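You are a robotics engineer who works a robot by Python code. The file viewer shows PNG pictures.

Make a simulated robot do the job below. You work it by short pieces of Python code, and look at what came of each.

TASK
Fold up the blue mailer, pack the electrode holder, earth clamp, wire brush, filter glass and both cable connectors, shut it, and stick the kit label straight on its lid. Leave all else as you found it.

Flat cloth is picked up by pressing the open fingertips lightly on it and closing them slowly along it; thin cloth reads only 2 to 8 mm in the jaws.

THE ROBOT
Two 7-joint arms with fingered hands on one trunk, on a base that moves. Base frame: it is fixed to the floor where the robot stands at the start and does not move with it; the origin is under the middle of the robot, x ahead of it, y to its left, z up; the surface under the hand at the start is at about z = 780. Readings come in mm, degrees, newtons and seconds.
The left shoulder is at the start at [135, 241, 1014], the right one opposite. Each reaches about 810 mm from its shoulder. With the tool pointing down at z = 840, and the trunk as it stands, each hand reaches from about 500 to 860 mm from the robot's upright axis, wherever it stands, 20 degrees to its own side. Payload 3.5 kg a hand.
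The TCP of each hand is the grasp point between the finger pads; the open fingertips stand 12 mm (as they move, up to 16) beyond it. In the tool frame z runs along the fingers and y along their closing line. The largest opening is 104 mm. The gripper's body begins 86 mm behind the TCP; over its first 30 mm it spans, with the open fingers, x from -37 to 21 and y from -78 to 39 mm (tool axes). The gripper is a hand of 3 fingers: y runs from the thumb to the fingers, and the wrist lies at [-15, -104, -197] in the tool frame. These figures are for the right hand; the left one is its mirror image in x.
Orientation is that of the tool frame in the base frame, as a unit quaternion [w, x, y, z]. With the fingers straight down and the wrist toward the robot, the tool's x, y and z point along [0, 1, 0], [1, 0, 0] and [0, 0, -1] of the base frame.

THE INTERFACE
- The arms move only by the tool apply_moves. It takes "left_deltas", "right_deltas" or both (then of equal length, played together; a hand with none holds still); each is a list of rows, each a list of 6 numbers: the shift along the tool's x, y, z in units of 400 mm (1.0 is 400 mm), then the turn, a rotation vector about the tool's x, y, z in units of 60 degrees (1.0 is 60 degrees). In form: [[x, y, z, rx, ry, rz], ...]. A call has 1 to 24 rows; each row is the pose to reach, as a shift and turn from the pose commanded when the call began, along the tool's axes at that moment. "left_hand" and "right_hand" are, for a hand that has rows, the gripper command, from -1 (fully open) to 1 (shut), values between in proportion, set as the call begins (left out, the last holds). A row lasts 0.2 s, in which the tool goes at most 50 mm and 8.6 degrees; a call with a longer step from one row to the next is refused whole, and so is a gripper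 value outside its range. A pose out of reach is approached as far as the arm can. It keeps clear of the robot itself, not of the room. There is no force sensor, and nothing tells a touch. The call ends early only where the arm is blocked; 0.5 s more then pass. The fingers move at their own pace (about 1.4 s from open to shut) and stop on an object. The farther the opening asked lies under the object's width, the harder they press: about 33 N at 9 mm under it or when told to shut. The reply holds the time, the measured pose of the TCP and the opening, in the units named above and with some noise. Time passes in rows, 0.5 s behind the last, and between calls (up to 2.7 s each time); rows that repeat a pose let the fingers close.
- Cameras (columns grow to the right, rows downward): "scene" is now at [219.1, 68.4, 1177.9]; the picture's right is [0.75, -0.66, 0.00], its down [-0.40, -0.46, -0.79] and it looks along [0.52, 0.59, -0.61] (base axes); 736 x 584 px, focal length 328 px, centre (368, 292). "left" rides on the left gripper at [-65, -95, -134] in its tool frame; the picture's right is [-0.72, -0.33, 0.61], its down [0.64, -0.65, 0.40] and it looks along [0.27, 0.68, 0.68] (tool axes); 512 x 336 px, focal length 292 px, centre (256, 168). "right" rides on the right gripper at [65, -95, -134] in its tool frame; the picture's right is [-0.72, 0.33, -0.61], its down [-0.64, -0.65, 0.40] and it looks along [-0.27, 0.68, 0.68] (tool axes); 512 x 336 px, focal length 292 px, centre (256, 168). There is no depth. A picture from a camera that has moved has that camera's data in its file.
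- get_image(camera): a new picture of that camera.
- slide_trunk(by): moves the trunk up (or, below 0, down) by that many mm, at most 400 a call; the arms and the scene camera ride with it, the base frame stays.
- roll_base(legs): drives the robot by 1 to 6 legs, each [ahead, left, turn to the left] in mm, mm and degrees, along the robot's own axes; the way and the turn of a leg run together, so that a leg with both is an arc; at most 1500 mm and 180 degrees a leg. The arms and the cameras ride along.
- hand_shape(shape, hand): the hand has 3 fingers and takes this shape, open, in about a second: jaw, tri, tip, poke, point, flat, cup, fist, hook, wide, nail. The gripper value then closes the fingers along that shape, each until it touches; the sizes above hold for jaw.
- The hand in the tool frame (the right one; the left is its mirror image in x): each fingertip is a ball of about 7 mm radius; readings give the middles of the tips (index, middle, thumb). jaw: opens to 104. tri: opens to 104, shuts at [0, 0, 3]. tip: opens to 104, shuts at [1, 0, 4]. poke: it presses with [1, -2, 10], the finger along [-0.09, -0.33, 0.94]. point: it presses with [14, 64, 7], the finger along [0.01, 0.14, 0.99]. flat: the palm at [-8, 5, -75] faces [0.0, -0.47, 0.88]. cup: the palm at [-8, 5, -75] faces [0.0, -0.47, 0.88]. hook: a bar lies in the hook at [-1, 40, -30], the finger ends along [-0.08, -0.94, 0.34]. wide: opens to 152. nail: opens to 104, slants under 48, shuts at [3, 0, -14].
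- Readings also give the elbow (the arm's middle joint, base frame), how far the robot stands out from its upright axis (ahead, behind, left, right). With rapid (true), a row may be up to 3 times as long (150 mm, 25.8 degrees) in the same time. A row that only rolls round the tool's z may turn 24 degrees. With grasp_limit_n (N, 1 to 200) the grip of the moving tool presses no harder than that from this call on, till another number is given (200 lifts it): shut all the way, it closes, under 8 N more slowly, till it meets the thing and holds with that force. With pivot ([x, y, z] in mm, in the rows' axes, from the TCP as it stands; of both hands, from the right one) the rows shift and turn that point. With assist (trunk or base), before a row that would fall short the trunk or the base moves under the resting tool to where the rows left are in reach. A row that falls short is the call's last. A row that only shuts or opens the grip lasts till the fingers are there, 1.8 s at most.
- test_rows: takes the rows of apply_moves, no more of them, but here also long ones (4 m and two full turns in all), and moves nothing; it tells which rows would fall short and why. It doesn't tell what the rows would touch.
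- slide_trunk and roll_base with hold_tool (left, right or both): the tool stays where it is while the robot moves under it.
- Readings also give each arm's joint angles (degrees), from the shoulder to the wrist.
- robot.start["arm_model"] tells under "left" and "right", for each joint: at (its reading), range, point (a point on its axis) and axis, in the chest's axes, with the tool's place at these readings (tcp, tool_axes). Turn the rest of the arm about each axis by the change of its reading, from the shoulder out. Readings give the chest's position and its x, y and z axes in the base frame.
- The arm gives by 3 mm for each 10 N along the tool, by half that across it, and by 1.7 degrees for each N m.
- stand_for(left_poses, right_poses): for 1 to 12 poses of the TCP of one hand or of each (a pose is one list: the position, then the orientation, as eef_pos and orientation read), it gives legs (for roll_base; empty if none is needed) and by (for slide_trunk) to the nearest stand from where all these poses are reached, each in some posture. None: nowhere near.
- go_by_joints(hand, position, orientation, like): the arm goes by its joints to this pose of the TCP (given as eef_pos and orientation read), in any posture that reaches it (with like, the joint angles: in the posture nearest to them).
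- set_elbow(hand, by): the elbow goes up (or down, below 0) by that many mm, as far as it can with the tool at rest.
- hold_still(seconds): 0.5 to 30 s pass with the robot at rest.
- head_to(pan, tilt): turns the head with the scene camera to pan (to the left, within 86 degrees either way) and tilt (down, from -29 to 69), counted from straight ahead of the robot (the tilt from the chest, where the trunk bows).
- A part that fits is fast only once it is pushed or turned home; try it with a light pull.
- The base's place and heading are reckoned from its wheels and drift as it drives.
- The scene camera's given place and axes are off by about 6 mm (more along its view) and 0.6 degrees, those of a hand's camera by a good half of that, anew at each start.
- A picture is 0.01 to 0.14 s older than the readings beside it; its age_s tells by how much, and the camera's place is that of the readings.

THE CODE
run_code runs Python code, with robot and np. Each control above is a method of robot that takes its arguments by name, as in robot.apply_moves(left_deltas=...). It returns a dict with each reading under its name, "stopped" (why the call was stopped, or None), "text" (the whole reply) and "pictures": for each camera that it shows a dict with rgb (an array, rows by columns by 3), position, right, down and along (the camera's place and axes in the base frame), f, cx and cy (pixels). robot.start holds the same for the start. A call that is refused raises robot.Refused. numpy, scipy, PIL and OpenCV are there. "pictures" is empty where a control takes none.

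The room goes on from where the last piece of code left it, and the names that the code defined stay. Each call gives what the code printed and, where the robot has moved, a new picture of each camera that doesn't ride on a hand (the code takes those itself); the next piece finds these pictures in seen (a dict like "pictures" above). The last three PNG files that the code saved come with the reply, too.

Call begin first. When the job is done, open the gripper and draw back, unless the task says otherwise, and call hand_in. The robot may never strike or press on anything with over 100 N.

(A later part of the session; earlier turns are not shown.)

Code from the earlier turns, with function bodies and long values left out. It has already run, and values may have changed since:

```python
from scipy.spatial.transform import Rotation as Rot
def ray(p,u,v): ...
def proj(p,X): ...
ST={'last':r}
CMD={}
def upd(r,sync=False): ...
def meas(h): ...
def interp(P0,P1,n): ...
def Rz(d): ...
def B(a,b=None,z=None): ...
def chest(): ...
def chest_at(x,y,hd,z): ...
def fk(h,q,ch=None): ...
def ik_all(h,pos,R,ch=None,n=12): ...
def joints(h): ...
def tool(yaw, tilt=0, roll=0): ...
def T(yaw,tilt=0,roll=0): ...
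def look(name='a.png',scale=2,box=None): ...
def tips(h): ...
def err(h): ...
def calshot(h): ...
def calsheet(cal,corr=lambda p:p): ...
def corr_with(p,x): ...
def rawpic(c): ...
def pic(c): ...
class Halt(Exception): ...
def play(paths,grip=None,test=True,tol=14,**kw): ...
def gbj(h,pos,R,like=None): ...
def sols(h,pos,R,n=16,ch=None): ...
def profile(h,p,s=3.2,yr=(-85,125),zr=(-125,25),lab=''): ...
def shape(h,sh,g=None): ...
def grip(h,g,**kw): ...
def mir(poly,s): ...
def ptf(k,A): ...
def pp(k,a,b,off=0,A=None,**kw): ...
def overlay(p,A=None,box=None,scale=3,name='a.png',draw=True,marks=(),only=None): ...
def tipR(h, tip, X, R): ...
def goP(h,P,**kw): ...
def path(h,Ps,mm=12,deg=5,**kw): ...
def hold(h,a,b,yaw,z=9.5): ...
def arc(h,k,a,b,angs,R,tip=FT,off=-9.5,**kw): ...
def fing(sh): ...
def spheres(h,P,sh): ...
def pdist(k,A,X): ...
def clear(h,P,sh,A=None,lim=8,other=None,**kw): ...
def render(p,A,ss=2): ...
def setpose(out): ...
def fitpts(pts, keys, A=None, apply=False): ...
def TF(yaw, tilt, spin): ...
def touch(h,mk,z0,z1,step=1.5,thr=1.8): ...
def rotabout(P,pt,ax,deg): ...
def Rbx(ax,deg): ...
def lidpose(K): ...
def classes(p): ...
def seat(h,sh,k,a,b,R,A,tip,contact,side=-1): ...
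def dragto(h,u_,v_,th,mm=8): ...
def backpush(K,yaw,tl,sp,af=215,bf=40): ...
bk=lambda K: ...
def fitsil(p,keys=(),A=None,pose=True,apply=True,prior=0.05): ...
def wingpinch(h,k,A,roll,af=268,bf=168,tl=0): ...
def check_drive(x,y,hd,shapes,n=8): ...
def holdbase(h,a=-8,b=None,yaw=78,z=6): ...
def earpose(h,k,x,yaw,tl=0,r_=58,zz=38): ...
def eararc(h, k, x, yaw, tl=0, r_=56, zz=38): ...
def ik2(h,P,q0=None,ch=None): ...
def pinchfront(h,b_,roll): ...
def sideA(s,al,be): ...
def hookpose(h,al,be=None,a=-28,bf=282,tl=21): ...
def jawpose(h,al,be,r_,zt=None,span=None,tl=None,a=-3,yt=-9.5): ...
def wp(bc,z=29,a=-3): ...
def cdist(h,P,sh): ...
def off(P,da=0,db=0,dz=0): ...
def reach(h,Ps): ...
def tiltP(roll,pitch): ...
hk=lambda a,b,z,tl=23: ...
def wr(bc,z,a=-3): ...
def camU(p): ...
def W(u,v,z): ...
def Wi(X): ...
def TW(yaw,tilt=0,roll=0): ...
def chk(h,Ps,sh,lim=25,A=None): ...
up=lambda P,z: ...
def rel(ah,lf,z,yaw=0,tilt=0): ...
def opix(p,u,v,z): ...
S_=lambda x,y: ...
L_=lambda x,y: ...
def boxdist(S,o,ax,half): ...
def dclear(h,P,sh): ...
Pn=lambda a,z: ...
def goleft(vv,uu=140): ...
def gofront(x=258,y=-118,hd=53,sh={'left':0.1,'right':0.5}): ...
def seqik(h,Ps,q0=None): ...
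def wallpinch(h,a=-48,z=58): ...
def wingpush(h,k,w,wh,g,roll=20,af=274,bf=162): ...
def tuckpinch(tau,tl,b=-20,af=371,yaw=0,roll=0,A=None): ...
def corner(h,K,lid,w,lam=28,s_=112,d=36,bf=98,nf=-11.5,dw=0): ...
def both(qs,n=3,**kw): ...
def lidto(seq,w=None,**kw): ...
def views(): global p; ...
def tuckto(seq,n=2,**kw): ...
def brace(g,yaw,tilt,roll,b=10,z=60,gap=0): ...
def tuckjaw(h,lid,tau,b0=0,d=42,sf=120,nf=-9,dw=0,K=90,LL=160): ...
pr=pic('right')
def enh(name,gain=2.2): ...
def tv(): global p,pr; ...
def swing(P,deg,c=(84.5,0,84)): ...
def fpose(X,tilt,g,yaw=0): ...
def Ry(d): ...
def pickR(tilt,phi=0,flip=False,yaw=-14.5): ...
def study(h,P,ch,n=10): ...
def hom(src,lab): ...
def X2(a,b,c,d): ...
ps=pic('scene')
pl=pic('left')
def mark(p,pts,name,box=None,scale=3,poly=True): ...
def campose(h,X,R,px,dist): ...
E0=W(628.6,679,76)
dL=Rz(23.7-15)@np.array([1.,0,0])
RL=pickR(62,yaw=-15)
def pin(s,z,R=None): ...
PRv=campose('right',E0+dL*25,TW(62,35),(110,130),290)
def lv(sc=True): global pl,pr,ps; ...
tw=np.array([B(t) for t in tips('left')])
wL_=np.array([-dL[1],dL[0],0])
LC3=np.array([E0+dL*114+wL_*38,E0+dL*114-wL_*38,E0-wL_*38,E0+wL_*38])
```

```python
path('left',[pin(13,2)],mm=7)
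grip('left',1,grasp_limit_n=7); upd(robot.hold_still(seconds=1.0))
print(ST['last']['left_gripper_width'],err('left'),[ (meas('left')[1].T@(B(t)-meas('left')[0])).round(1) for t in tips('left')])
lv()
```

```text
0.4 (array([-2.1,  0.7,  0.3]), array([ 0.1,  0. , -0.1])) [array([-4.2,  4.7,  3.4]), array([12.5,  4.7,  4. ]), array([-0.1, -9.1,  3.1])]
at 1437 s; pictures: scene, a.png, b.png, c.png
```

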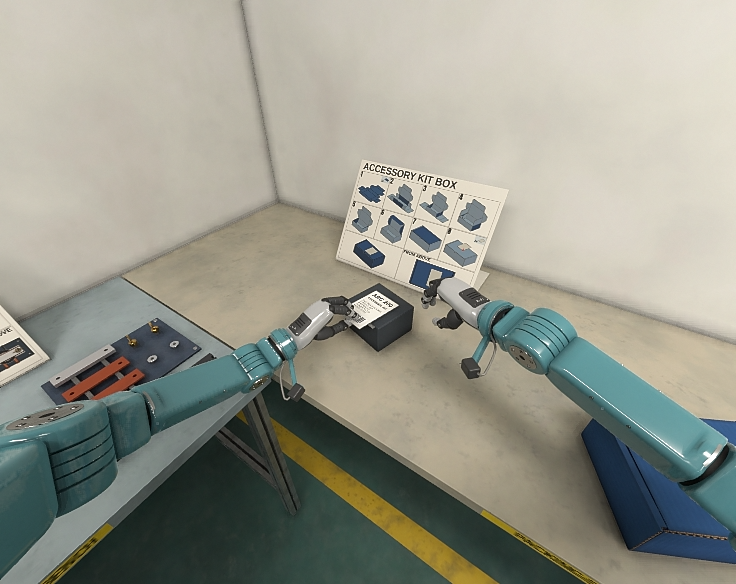

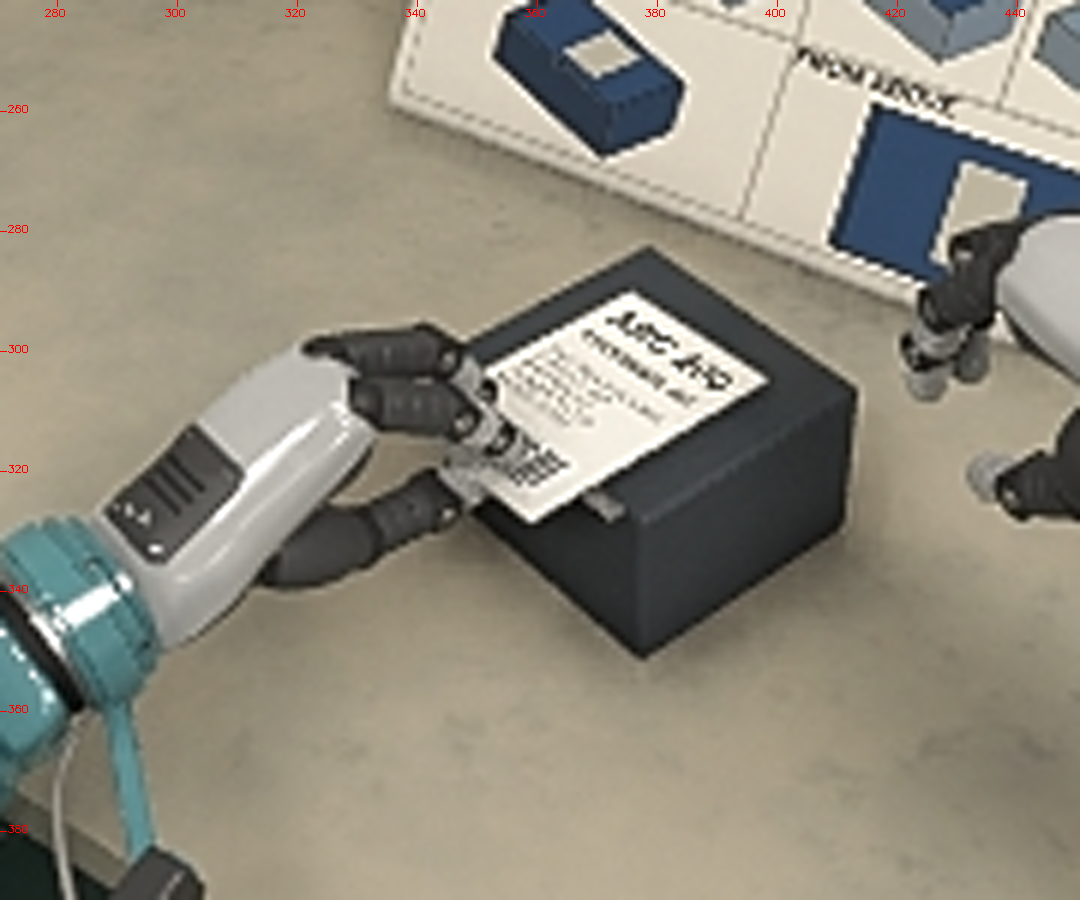

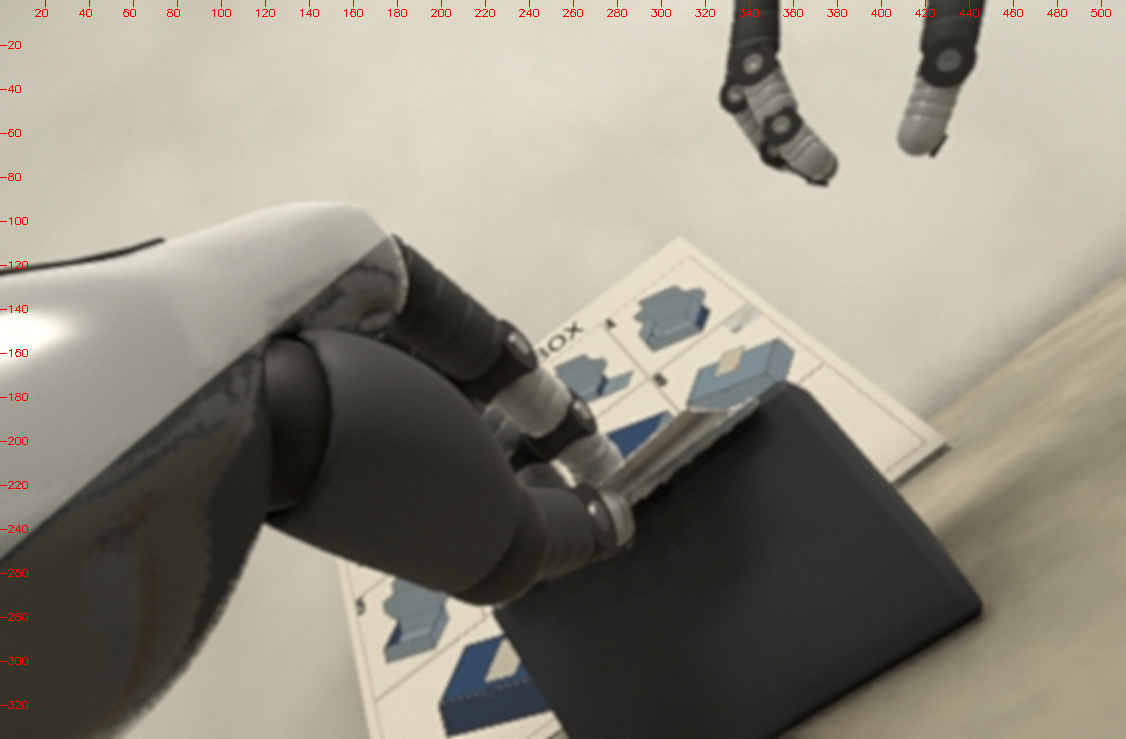

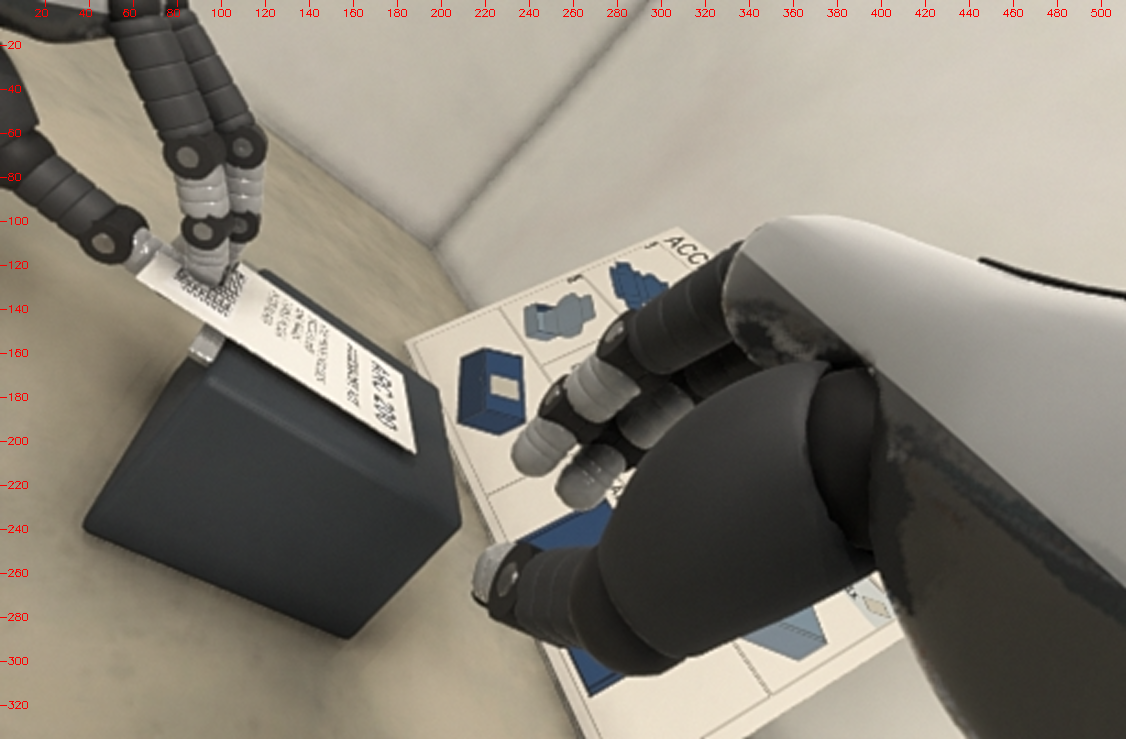

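```python
path('left',[pin(11,14)],mm=3)
print(ST['last']['left_gripper_width'],err('left'),[ (meas('left')[1].T@(B(t)-meas('left')[0])).round(1) for t in tips('left')])
lv(); overlay(pr,box=(0,40,230,250),scale=5,name='c.png',draw=False); overlay(pl,box=(200,120,400,290),scale=5,name='b.png',draw=False)
```

```text
0.0 (array([-1.8,  0. ,  3. ]), array([ 0.2,  0.1, -0. ])) [array([-5. ,  4.5,  3. ]), array([11.9,  3.8,  3.8]), array([-0.4, -7.6,  3.3])]
at 1438 s; pictures: scene, a.png, c.png, b.png
```

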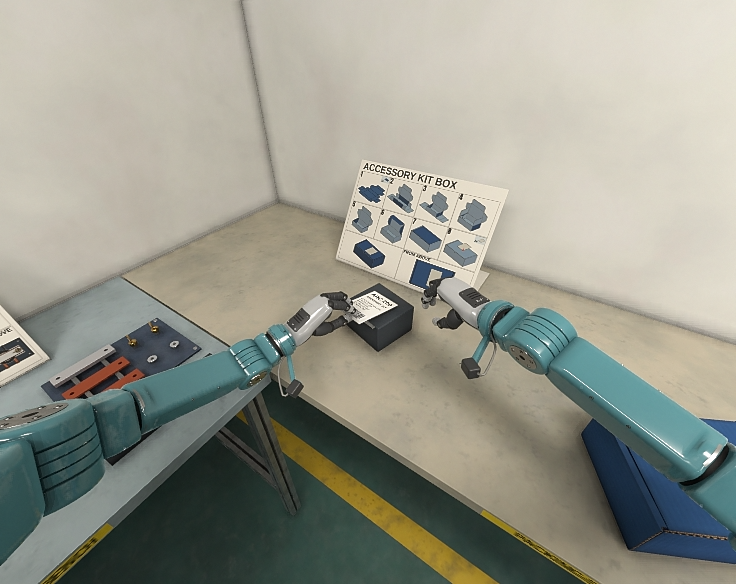

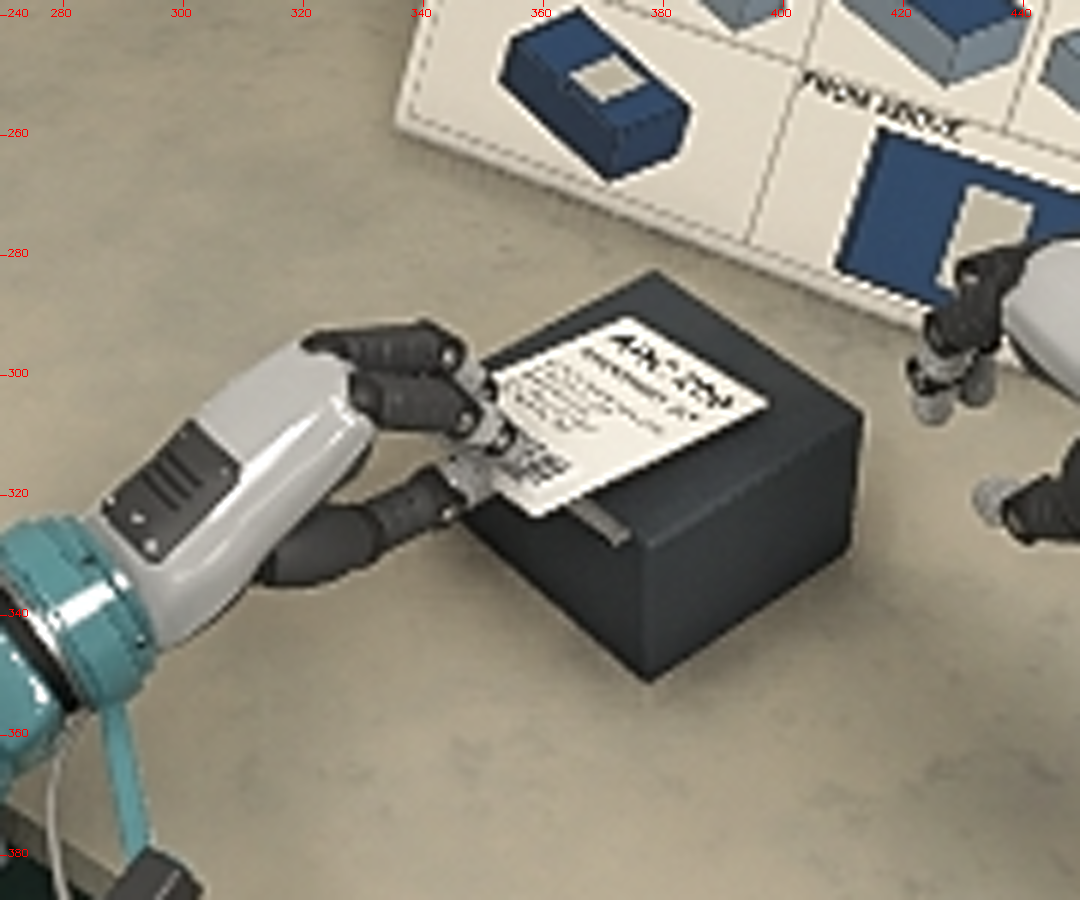

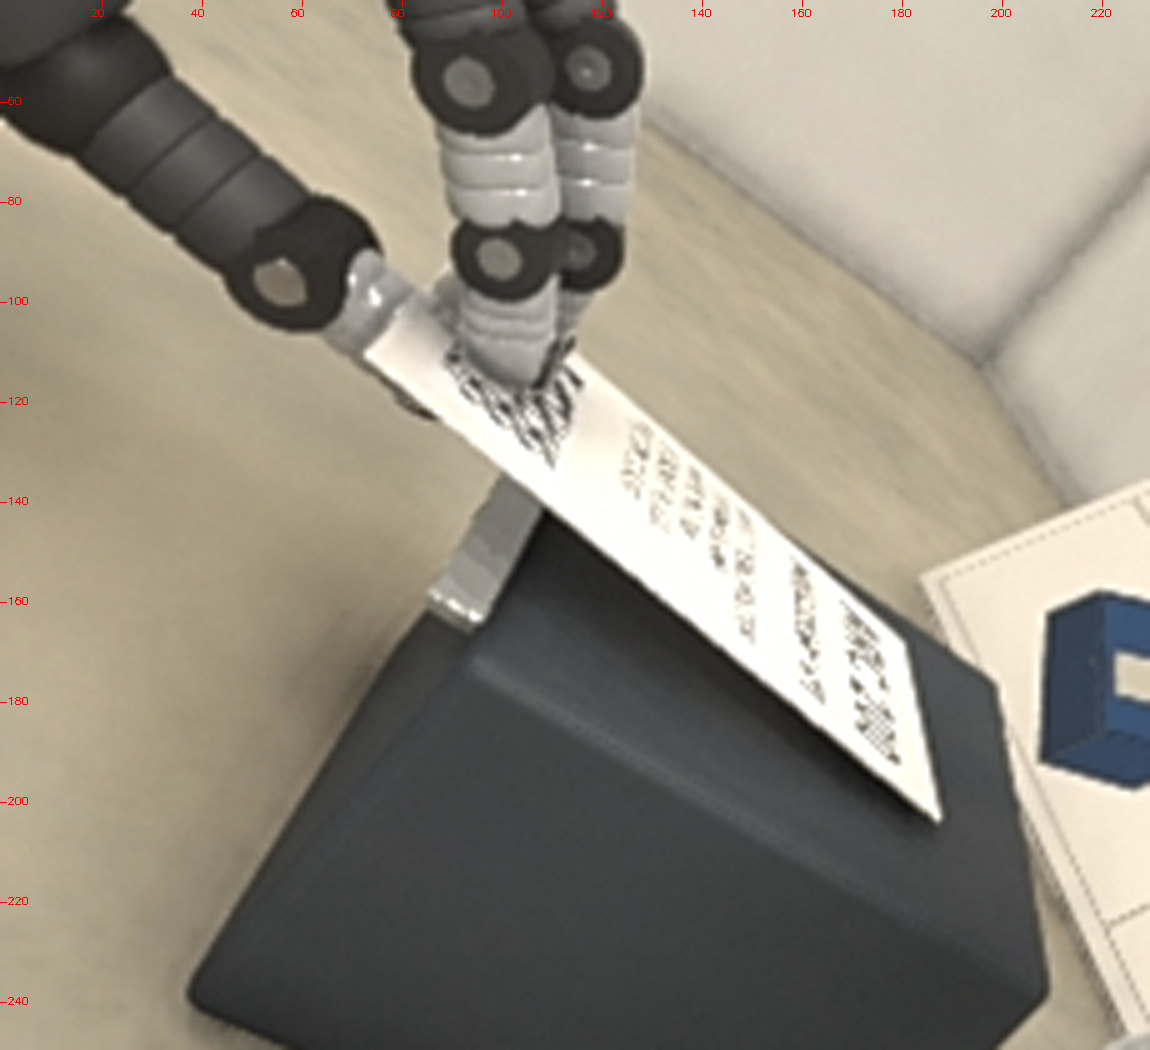

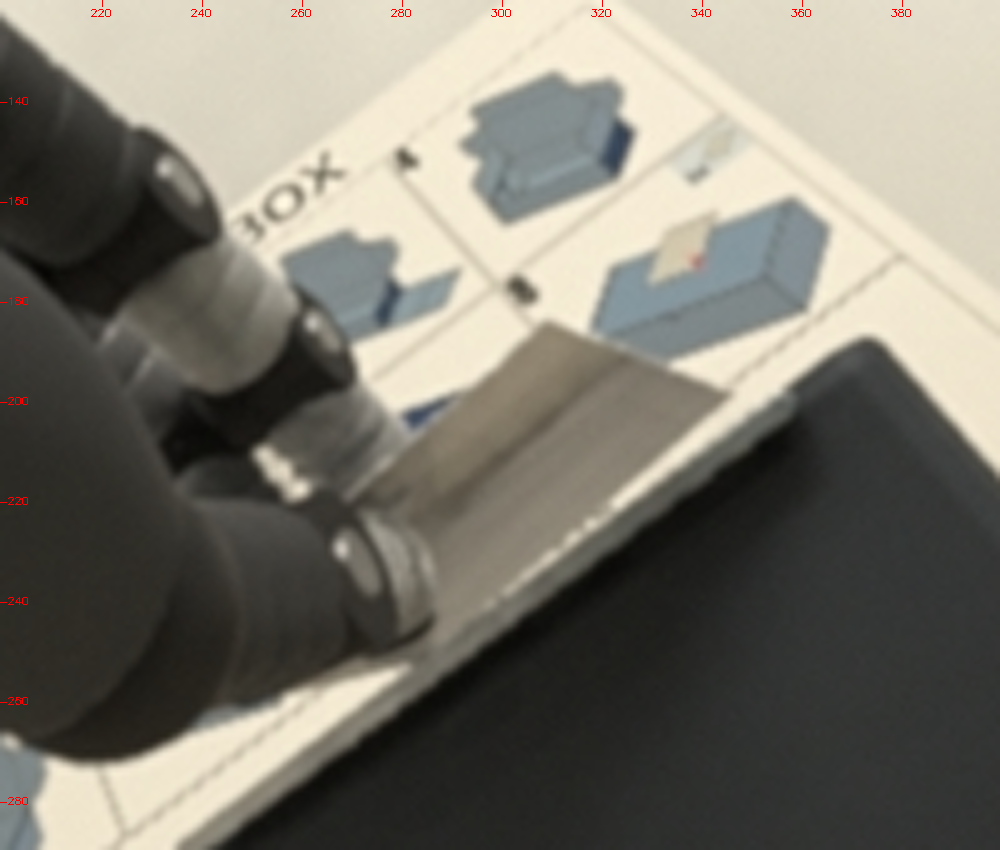

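```python
path('left',[pin(8,35),pin(2,62)],mm=4)
print(ST['last']['left_gripper_width'],err('left'),[ (meas('left')[1].T@(B(t)-meas('left')[0])).round(1) for t in tips('left')])
lv(); overlay(pr,box=(0,20,230,230),scale=5,name='c.png',draw=False); overlay(pl,box=(200,120,420,300),scale=5,name='b.png',draw=False)
```

```text
0.5 (array([-1. , -0.3,  1. ]), array([0.4, 0.3, 0. ])) [array([-5.7,  4.8,  3.2]), array([10.4,  2.9,  3.3]), array([ 1. , -6.9,  2.3])]
at 1441 s; pictures: scene, a.png, c.png, b.png
```

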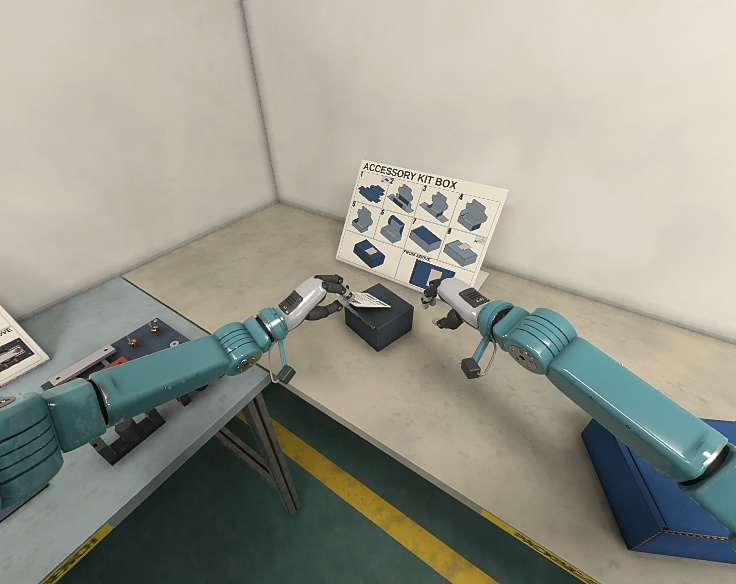

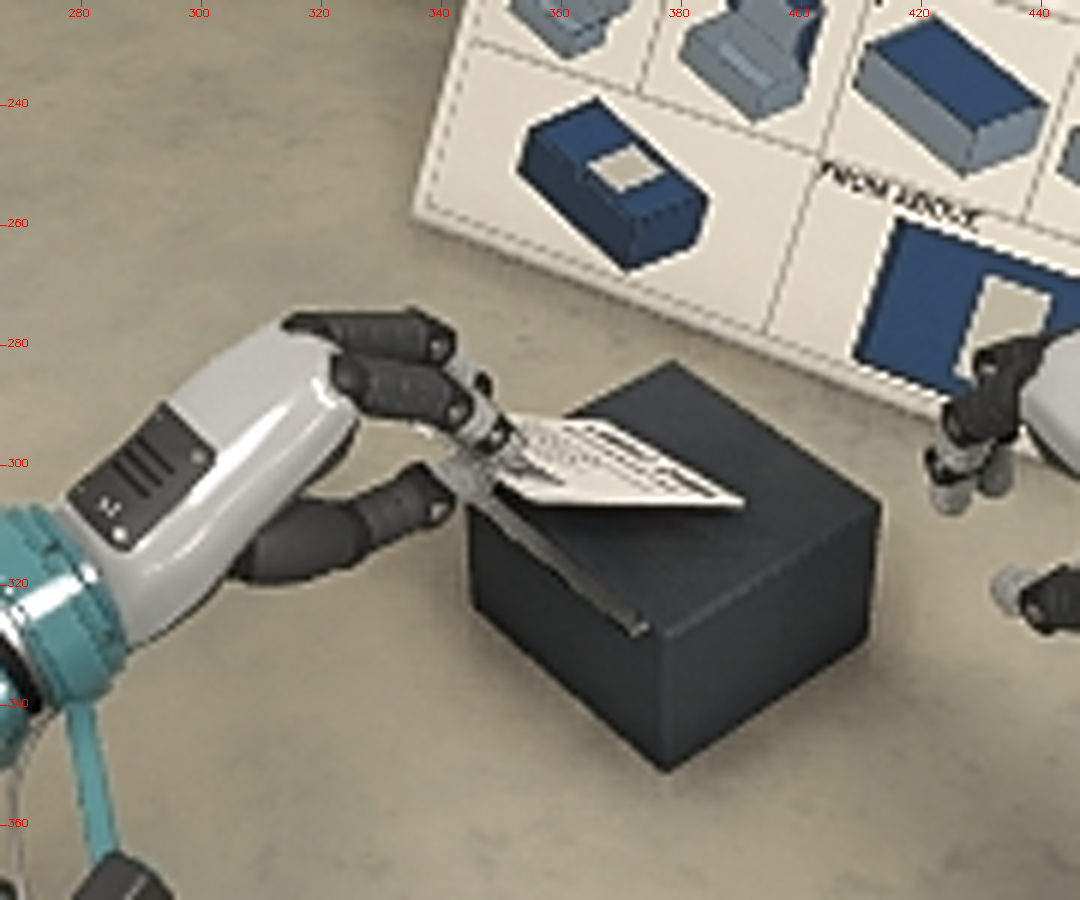

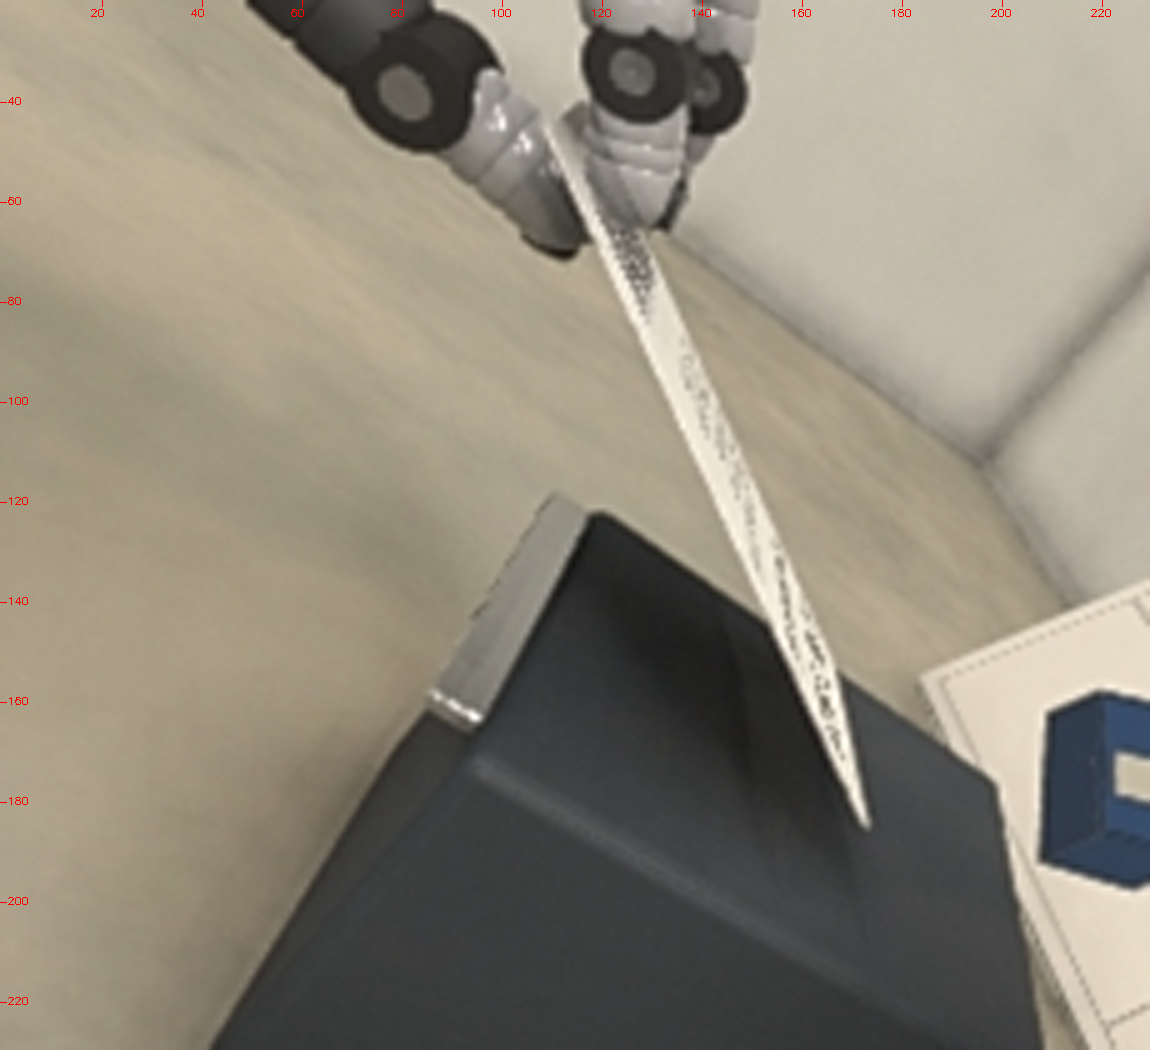

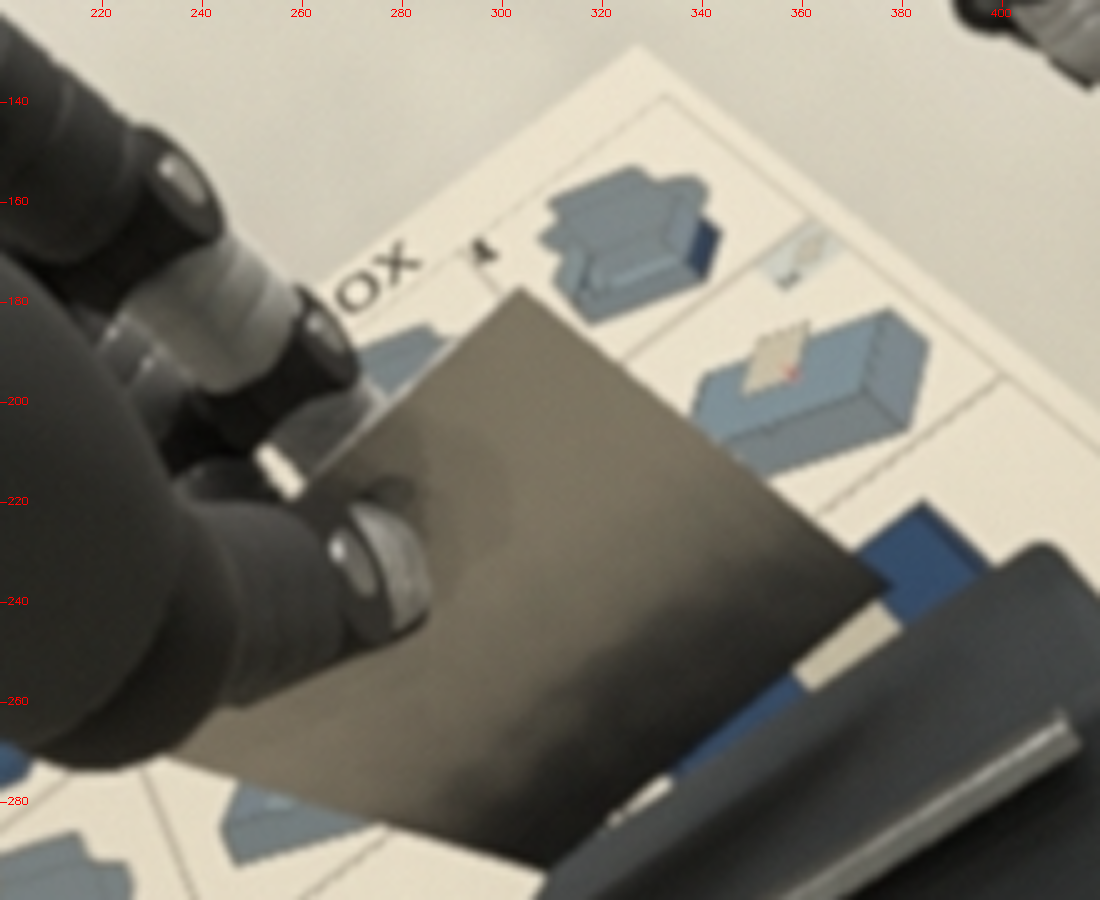

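```python
path('left',[pin(0,90),pin(-30,130)],mm=8)
print(ST['last']['left_gripper_width'],err('left'),[ (meas('left')[1].T@(B(t)-meas('left')[0])).round(1) for t in tips('left')])
lv(); overlay(pl,box=(200,150,420,320),scale=5,name='b.png',draw=False)
```

```text
0.0 (array([-0.4,  1.7,  1.2]), array([0.4, 0.3, 0. ])) [array([-5.7,  4.8,  3.2]), array([10.4,  2.9,  3.3]), array([-0.1, -7.9,  1.7])]
at 1444 s; pictures: scene, a.png, c.png, b.png
```

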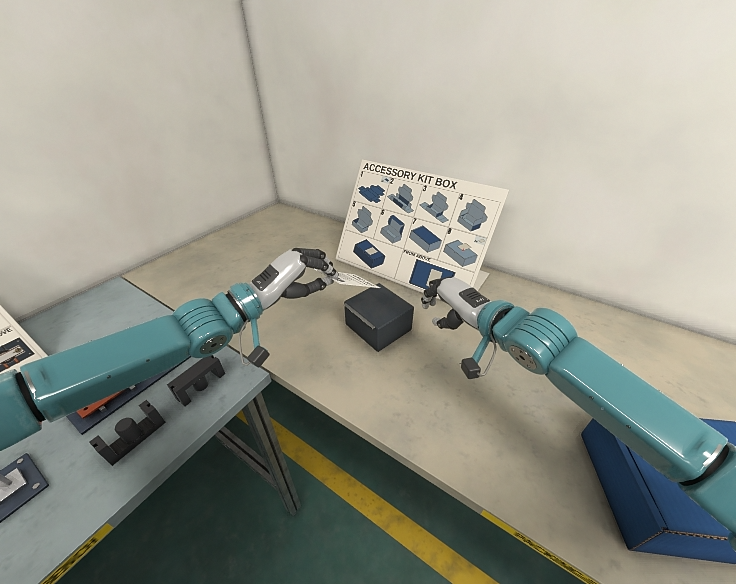

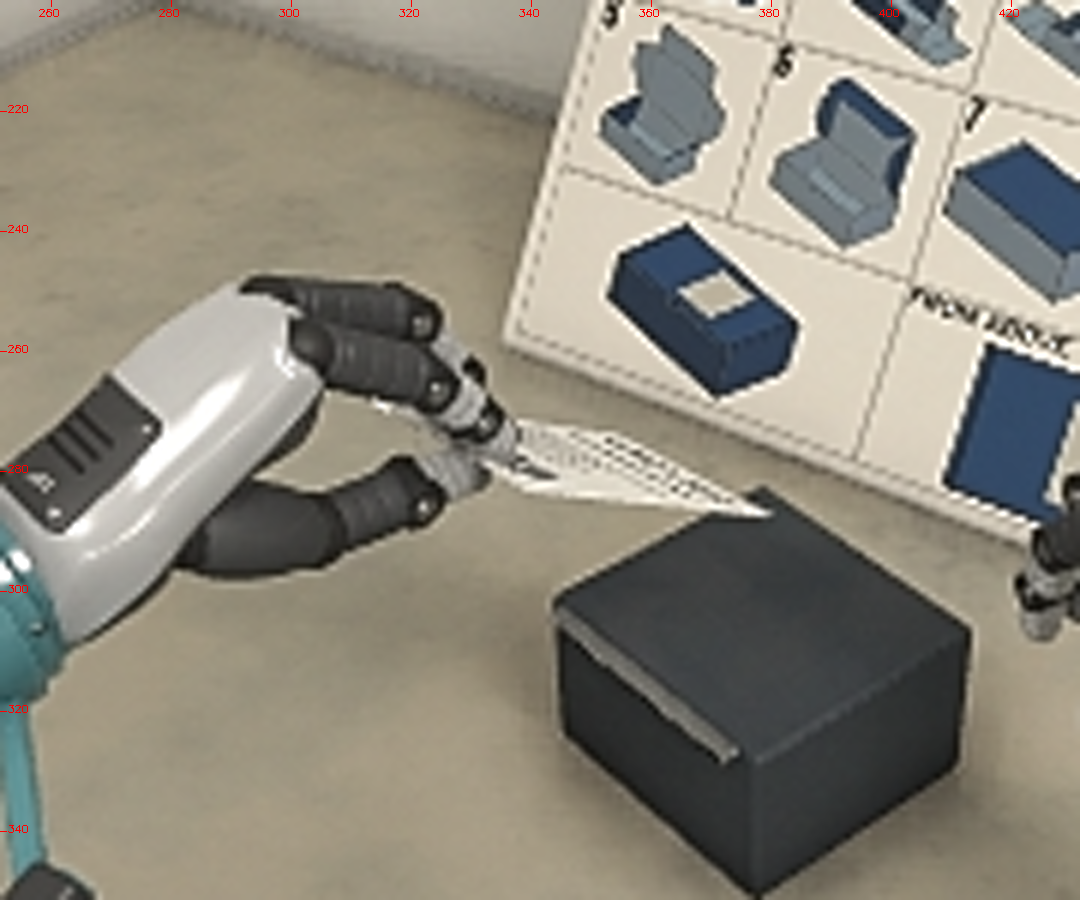

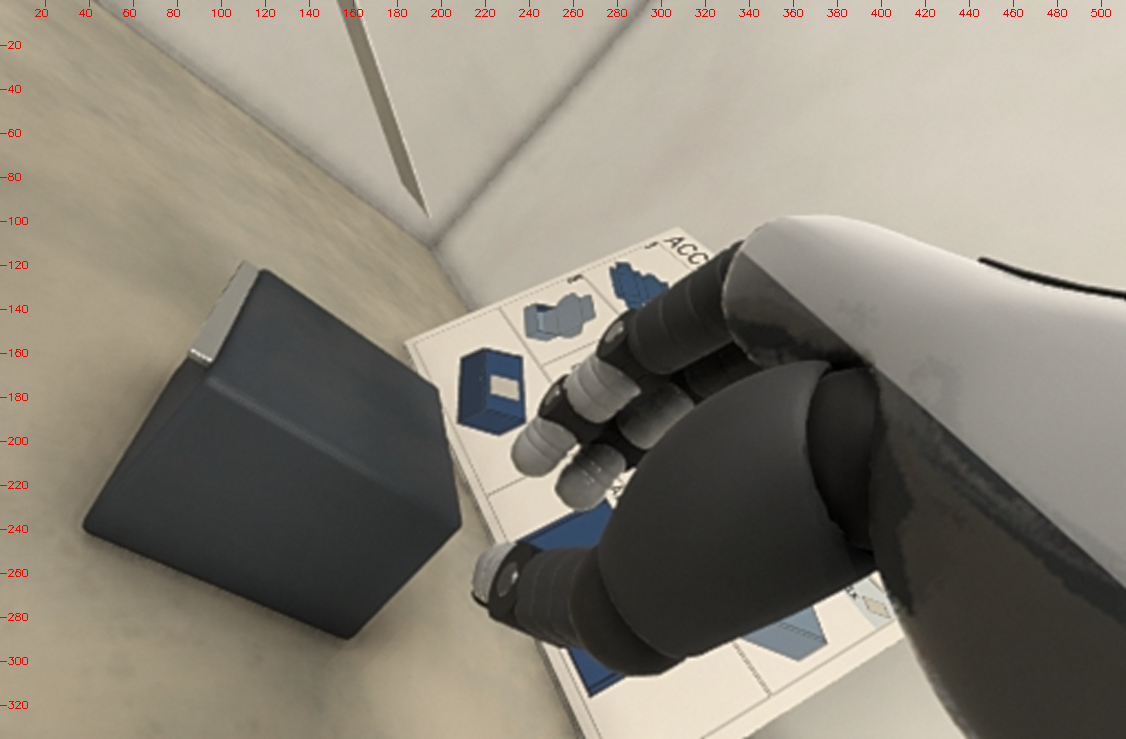

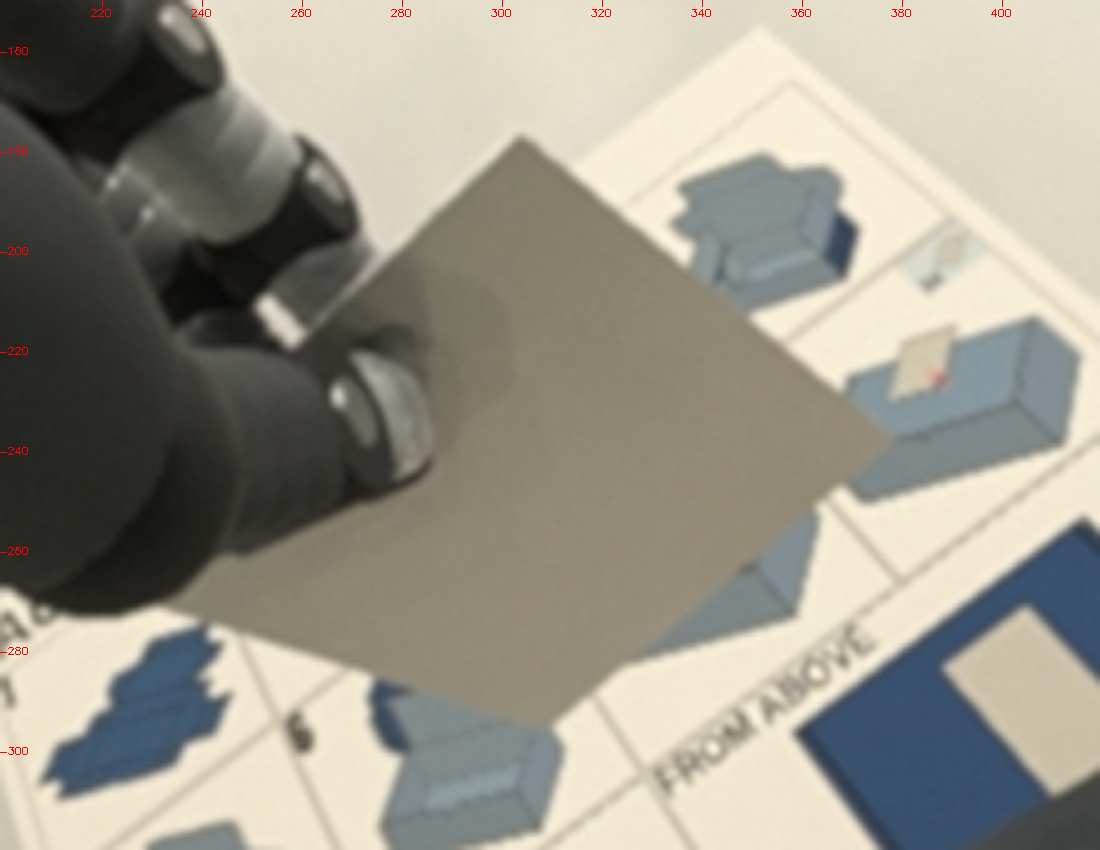

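```python
from scipy.optimize import least_squares
LW,LLn=76.,114.5
LP=np.array([[LLn/2,LW/2,0],[LLn/2,-LW/2,0],[-LLn/2,-LW/2,0],[-LLn/2,LW/2,0]])  # FL,FR,NR,NL ; x along, y left, z up
def fitlabel(obs,P,x0=None):
    R0=np.array([[0,0,1],[1,0,0],[0,1,0]]).T.astype(float)
    def pose(x): return x[:3],Rot.from_rotvec(x[3:]).as_matrix()@R0
    def res(x):
        t,R=pose(x); Xw=P[0]+(t+LP@R.T)@P[1].T
        return np.concatenate([(proj(p,Xw[i])-np.array(uv_))*w for p,i,uv_,w in obs])
    s=least_squares(res,[0,0,47,0,0,0] if x0 is None else x0); t,R=pose(s.x)
    print('centre',t.round(1),'rot',np.degrees(s.x[3:]).round(1),'res',np.abs(s.fun).max().round(2)); return t,R
cv_=lambda xy,o,s:(o[0]+xy[0]/s-.5,o[1]+xy[1]/s-.5)
NLp=X2((521,133),(300,342),(548,730),(165,606))
ob=[(pl,i,cv_(xy,(200,150),5),1) for i,xy in enumerate([(548,730),(898,438),(521,133),NLp])]
PLm=meas('left'); tL,RLb=fitlabel(ob,PLm)
def labelW(P): return P[0]+(tL+LP@RLb.T)@P[1].T
Xw=labelW(PLm); print([Wi(x).round(1) for x in Xw]); print((tL+LP@RLb.T).round(1))
mark(ps,Xw,'a.png',(290,245,400,310),10); mark(pl,Xw,'b.png',(200,150,420,320),5)
```

```text
centre [ 0.5 -3.8 49.1] rot [ 3.   0.2 -5.2] res 0.2
[array([690.5, 702.3, 149.4]), array([674.6, 628.2, 155. ]), array([580.1, 653.2, 214.7]), array([596. , 727.2, 209. ])]
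[[ 38.5 -10.2 106.1]
 [-37.2  -3.4 106.5]
 [-37.4   2.5  -7.8]
 [ 38.2  -4.3  -8.3]]
at 1444 s; pictures: a.png, b.png
```

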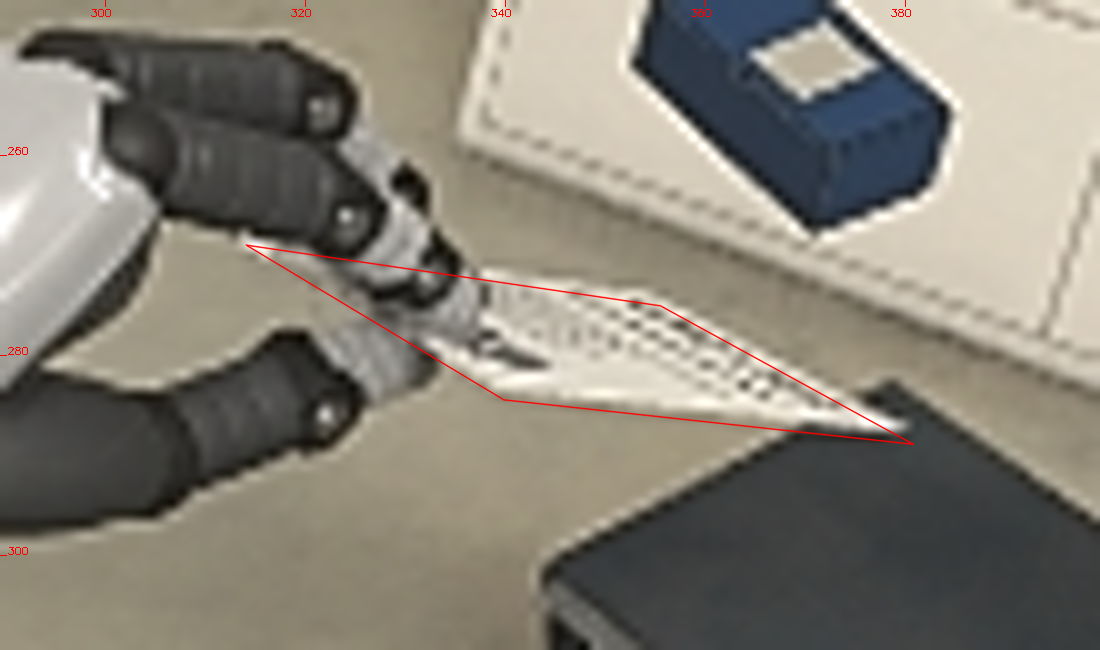

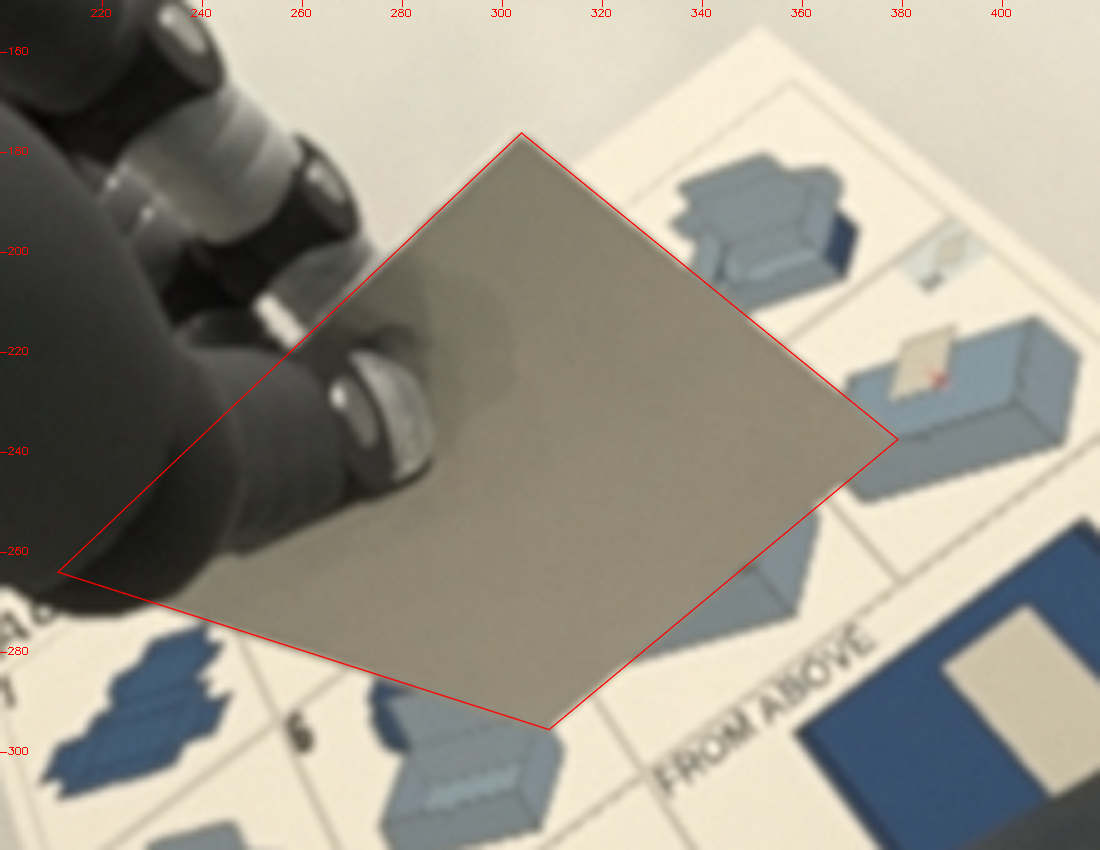

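```python
PLlay=(B(-45,-20.5,105),T(0,66)); PRpin=(B(44,-20,92),T(80,0)); PRpin2=(B(-45,-20,92),T(70,0))
for (u,v,hd,cz) in [(60,-280,23.7,1130),(100,-280,30,1130),(110,-300,38,1130),(140,-340,46,1130),(140,-280,46,1130),(110,-300,38,1070),(110,-220,38,1130),(150,-300,30,1130)]:
    X=W(u,v,0); ch=chest_at(X[0],X[1],hd,cz)
    print((u,v,hd,cz)); print('   L',study('left',PLlay,ch,8)[:2]); print('   R',[(m,q) for m,q,_,_ in study('right',PRpin,ch,6)[:1]],[(m,q) for m,q,_,_ in study('right',PRpin2,ch,6)[:1]])
```

```text
(60, -280, 23.7, 1130)
   L [(37, [31, 36, -49, 107, -66, -78, 92], [252, 121, 109], [446, -80, 90]), (37, [16, 19, -25, 107, -79, -55, 84], [198, 46, 59], [446, -80, 90])]
   R [] []
(100, -280, 30, 1130)
   L [(11, [6, -12, -6, 109, -103, -23, 85], [170, -96, 50], [446, -80, 90]), (9, [6, -14, -4, 109, -107, -20, 87], [170, -107, 53], [446, -80, 90])]
   R [] []
(110, -300, 38, 1130)
   L [(39, [21, 16, -38, 105, -79, -53, 84], [193, 36, 58], [446, -80, 90]), (36, [43, 31, -68, 105, 116, 79, -86], [253, 121, 118], [446, -80, 90])]
   R [] []
(140, -340, 46, 1130)
   L [(3, [8, -20, -6, 104, 55, 6, -76], [184, -174, 61], [446, -80, 90]), (2, [8, -21, -4, 104, -138, -5, 115], [186, -180, 64], [446, -79, 89])]
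   R [] [(11, [91, -12, -76, 35, 92, -59, -36])]
(140, -280, 46, 1130)
   L [(38, [30, 15, -55, 103, -76, -62, 86], [211, 71, 68], [446, -80, 90]), (30, [20, 7, -42, 103, -85, -48, 83], [186, 16, 50], [446, -80, 90])]
   R [] [(23, [77, 0, -54, 62, 67, -73, -28])]
(110, -300, 38, 1070)
   L [(26, [52, 35, -70, 118, -56, -86, 85], [284, 148, 80], [446, -80, 90]), (5, [10, -18, -10, 118, -72, -17, 46], [188, -135, -1], [446, -80, 90])]
   R [] [(3, [99, -20, -62, 29, 84, -70, -42])]
(110, -220, 38, 1130)
   L [(31, [24, 8, -48, 101, -83, -62, 82], [217, 77, 55], [446, -80, 90]), (28, [21, 5, -44, 101, -87, -58, 82], [206, 59, 51], [446, -80, 90])]
   R [] [(23, [89, 0, -76, 54, -88, 62, 143])]
(150, -300, 30, 1130)
   L [(25, [18, 36, -47, 119, 107, 75, -91], [246, 115, 94], [446, -80, 90]), (25, [2, 15, -22, 119, -85, -48, 83], [186, 16, 52], [446, -80, 90])]
   R [] []
at 1444 s; pictures: none, as the robot has not moved
```

```python
for (u,v,hd,cz) in [(187,-210,52.9,1130),(170,-260,50,1130),(170,-260,50,1180),(170,-300,52.9,1130),(150,-230,52.9,1130),(180,-270,56,1130)]:
    X=W(u,v,0); ch=chest_at(X[0],X[1],hd,cz)
    print((u,v,hd,cz)); print('   L',study('left',PLlay,ch,10)[:2])
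    for yw,tl in ((45,0),(60,0),(60,15),(75,10)):
        print('   R',yw,tl,[(m,q) for m,q,_,_ in study('right',(B(44,-20,92),T(yw,tl)),ch,5)[:1]])
for yw,tl in ((45,0),(60,0),(60,15),(75,10)): print(clear('right',(B(44,-20,98),T(yw,tl)),1,other=(PLlay,1)))
```

```text
(187, -210, 52.9, 1130)
   L [(28, [25, 5, -64, 102, -84, -64, 82], [223, 85, 54], [446, -80, 90]), (24, [19, 1, -58, 102, -89, -56, 81], [205, 56, 48], [446, -80, 90])]
   R 45 0 [(38, [67, 15, -47, 86, 48, -77, 5])]
   R 60 0 [(45, [80, 22, -66, 80, 72, -64, -9])]
   R 60 15 [(49, [65, 26, -51, 88, 67, -56, -15])]
   R 75 10 [(47, [78, 24, -65, 75, 91, -58, -36])]
(170, -260, 50, 1130)
   L [(34, [26, 11, -58, 104, -80, -61, 83], [211, 69, 59], [446, -80, 90]), (29, [19, 6, -49, 105, -86, -51, 82], [193, 31, 48], [446, -80, 90])]
   R 45 0 [(32, [97, 9, -93, 63, 81, -48, 10])]
   R 60 0 [(11, [70, -12, -18, 54, 32, -82, -35])]
   R 60 15 [(37, [77, 14, -63, 68, 77, -48, -21])]
   R 75 10 [(3, [113, -1, -144, 48, 14, 40, 97])]
(170, -260, 50, 1180)
   L [(31, [21, 8, -54, 92, -89, -56, 96], [195, 42, 105], [446, -80, 90]), (23, [12, 0, -40, 92, -103, -43, 98], [175, -12, 97], [446, -80, 90])]
   R 45 0 [(9, [62, -14, -18, 51, 21, -71, -24])]
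   R 60 0 [(23, [87, 0, -87, 38, 98, -49, -31])]
   R 60 15 [(35, [82, 12, -87, 55, 104, -32, -35])]
   R 75 10 [(20, [80, -3, -61, 25, 97, -59, -66])]
(170, -300, 52.9, 1130)
   L [(36, [51, 22, -83, 103, 118, 79, -85], [255, 122, 123], [446, -80, 90]), (35, [52, 22, -84, 103, -62, -80, 95], [256, 123, 124], [446, -80, 90])]
   R 45 0 [(26, [84, 3, -65, 55, 60, -61, 2])]
   R 60 0 [(25, [91, 2, -76, 45, 86, -56, -22])]
   R 60 15 [(37, [94, 14, -94, 62, 103, -30, -22])]
   R 75 10 [(26, [99, 3, -105, 38, -40, 46, 120])]
(150, -230, 52.9, 1130)
   L [(31, [52, 9, -87, 96, -63, -84, 92], [274, 140, 115], [446, -80, 90]), (29, [35, 6, -68, 96, -76, -67, 86], [226, 92, 72], [446, -80, 90])]
   R 45 0 [(31, [69, 8, -41, 72, 45, -76, -6])]
   R 60 0 [(26, [69, 3, -30, 64, 48, -81, -29])]
   R 60 15 [(37, [63, 14, -36, 74, 62, -64, -29])]
   R 75 10 [(36, [76, 13, -49, 57, 83, -68, -47])]
(180, -270, 56, 1130)
   L [(36, [38, 13, -72, 102, 108, 68, -93], [227, 94, 81], [446, -80, 90]), (36, [37, 13, -70, 102, 107, 67, -93], [224, 90, 78], [446, -80, 90])]
   R 45 0 [(29, [68, 6, -41, 74, 40, -77, 0])]
   R 60 0 [(35, [78, 12, -56, 67, 65, -68, -14])]
   R 60 15 [(50, [89, 27, -86, 78, 85, -34, -8])]
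   R 75 10 [(43, [89, 20, -81, 63, 105, -49, -40])]
lid:idxT:3
lid:idxT:3
lid:idxT:4
lid:idxT:4
at 1444 s; pictures: none, as the robot has not moved
```

```python
PRc=rel(560,-330,270,40,10)
path('right',[(CMD['right'][0]+W(-30,-60,110)-W(0,0,0),CMD['right'][1]),PRc],mm=30,deg=7)
PLc=(rel(540,0,230)[0],T(0,64))
ps_=interp(CMD['left'],PLc,20); print(reach('left',ps_)); print(seqik('left',ps_[::3]+[ps_[-1]]))
print([dclear('left',P,1) for P in ps_[::5]], [min(Wi(x)[2] for x in labelW(P)).round() for P in ps_[::5]])
```

```text
ok
([(55, 0.1), (45, 0.1), (36, 0.0), (22, 0.0), (9, 0.0), (2, 0.1), (2, 0.0), (2, 0.0)], array([  4.1, -21. , -31. , 112.9, -74. , -24.7,  44.3]))
['disp:midT:123 label:midT:115 table:wrist:159', 'disp:idxT:128 label:midT:120 table:wrist:163', 'disp:midT:135 label:midT:132 table:wrist:166', 'disp:midT:151 label:midT:155 table:wrist:170'] [np.float64(150.0), np.float64(157.0), np.float64(163.0), np.float64(169.0)]
at 1447 s; pictures: scene
```

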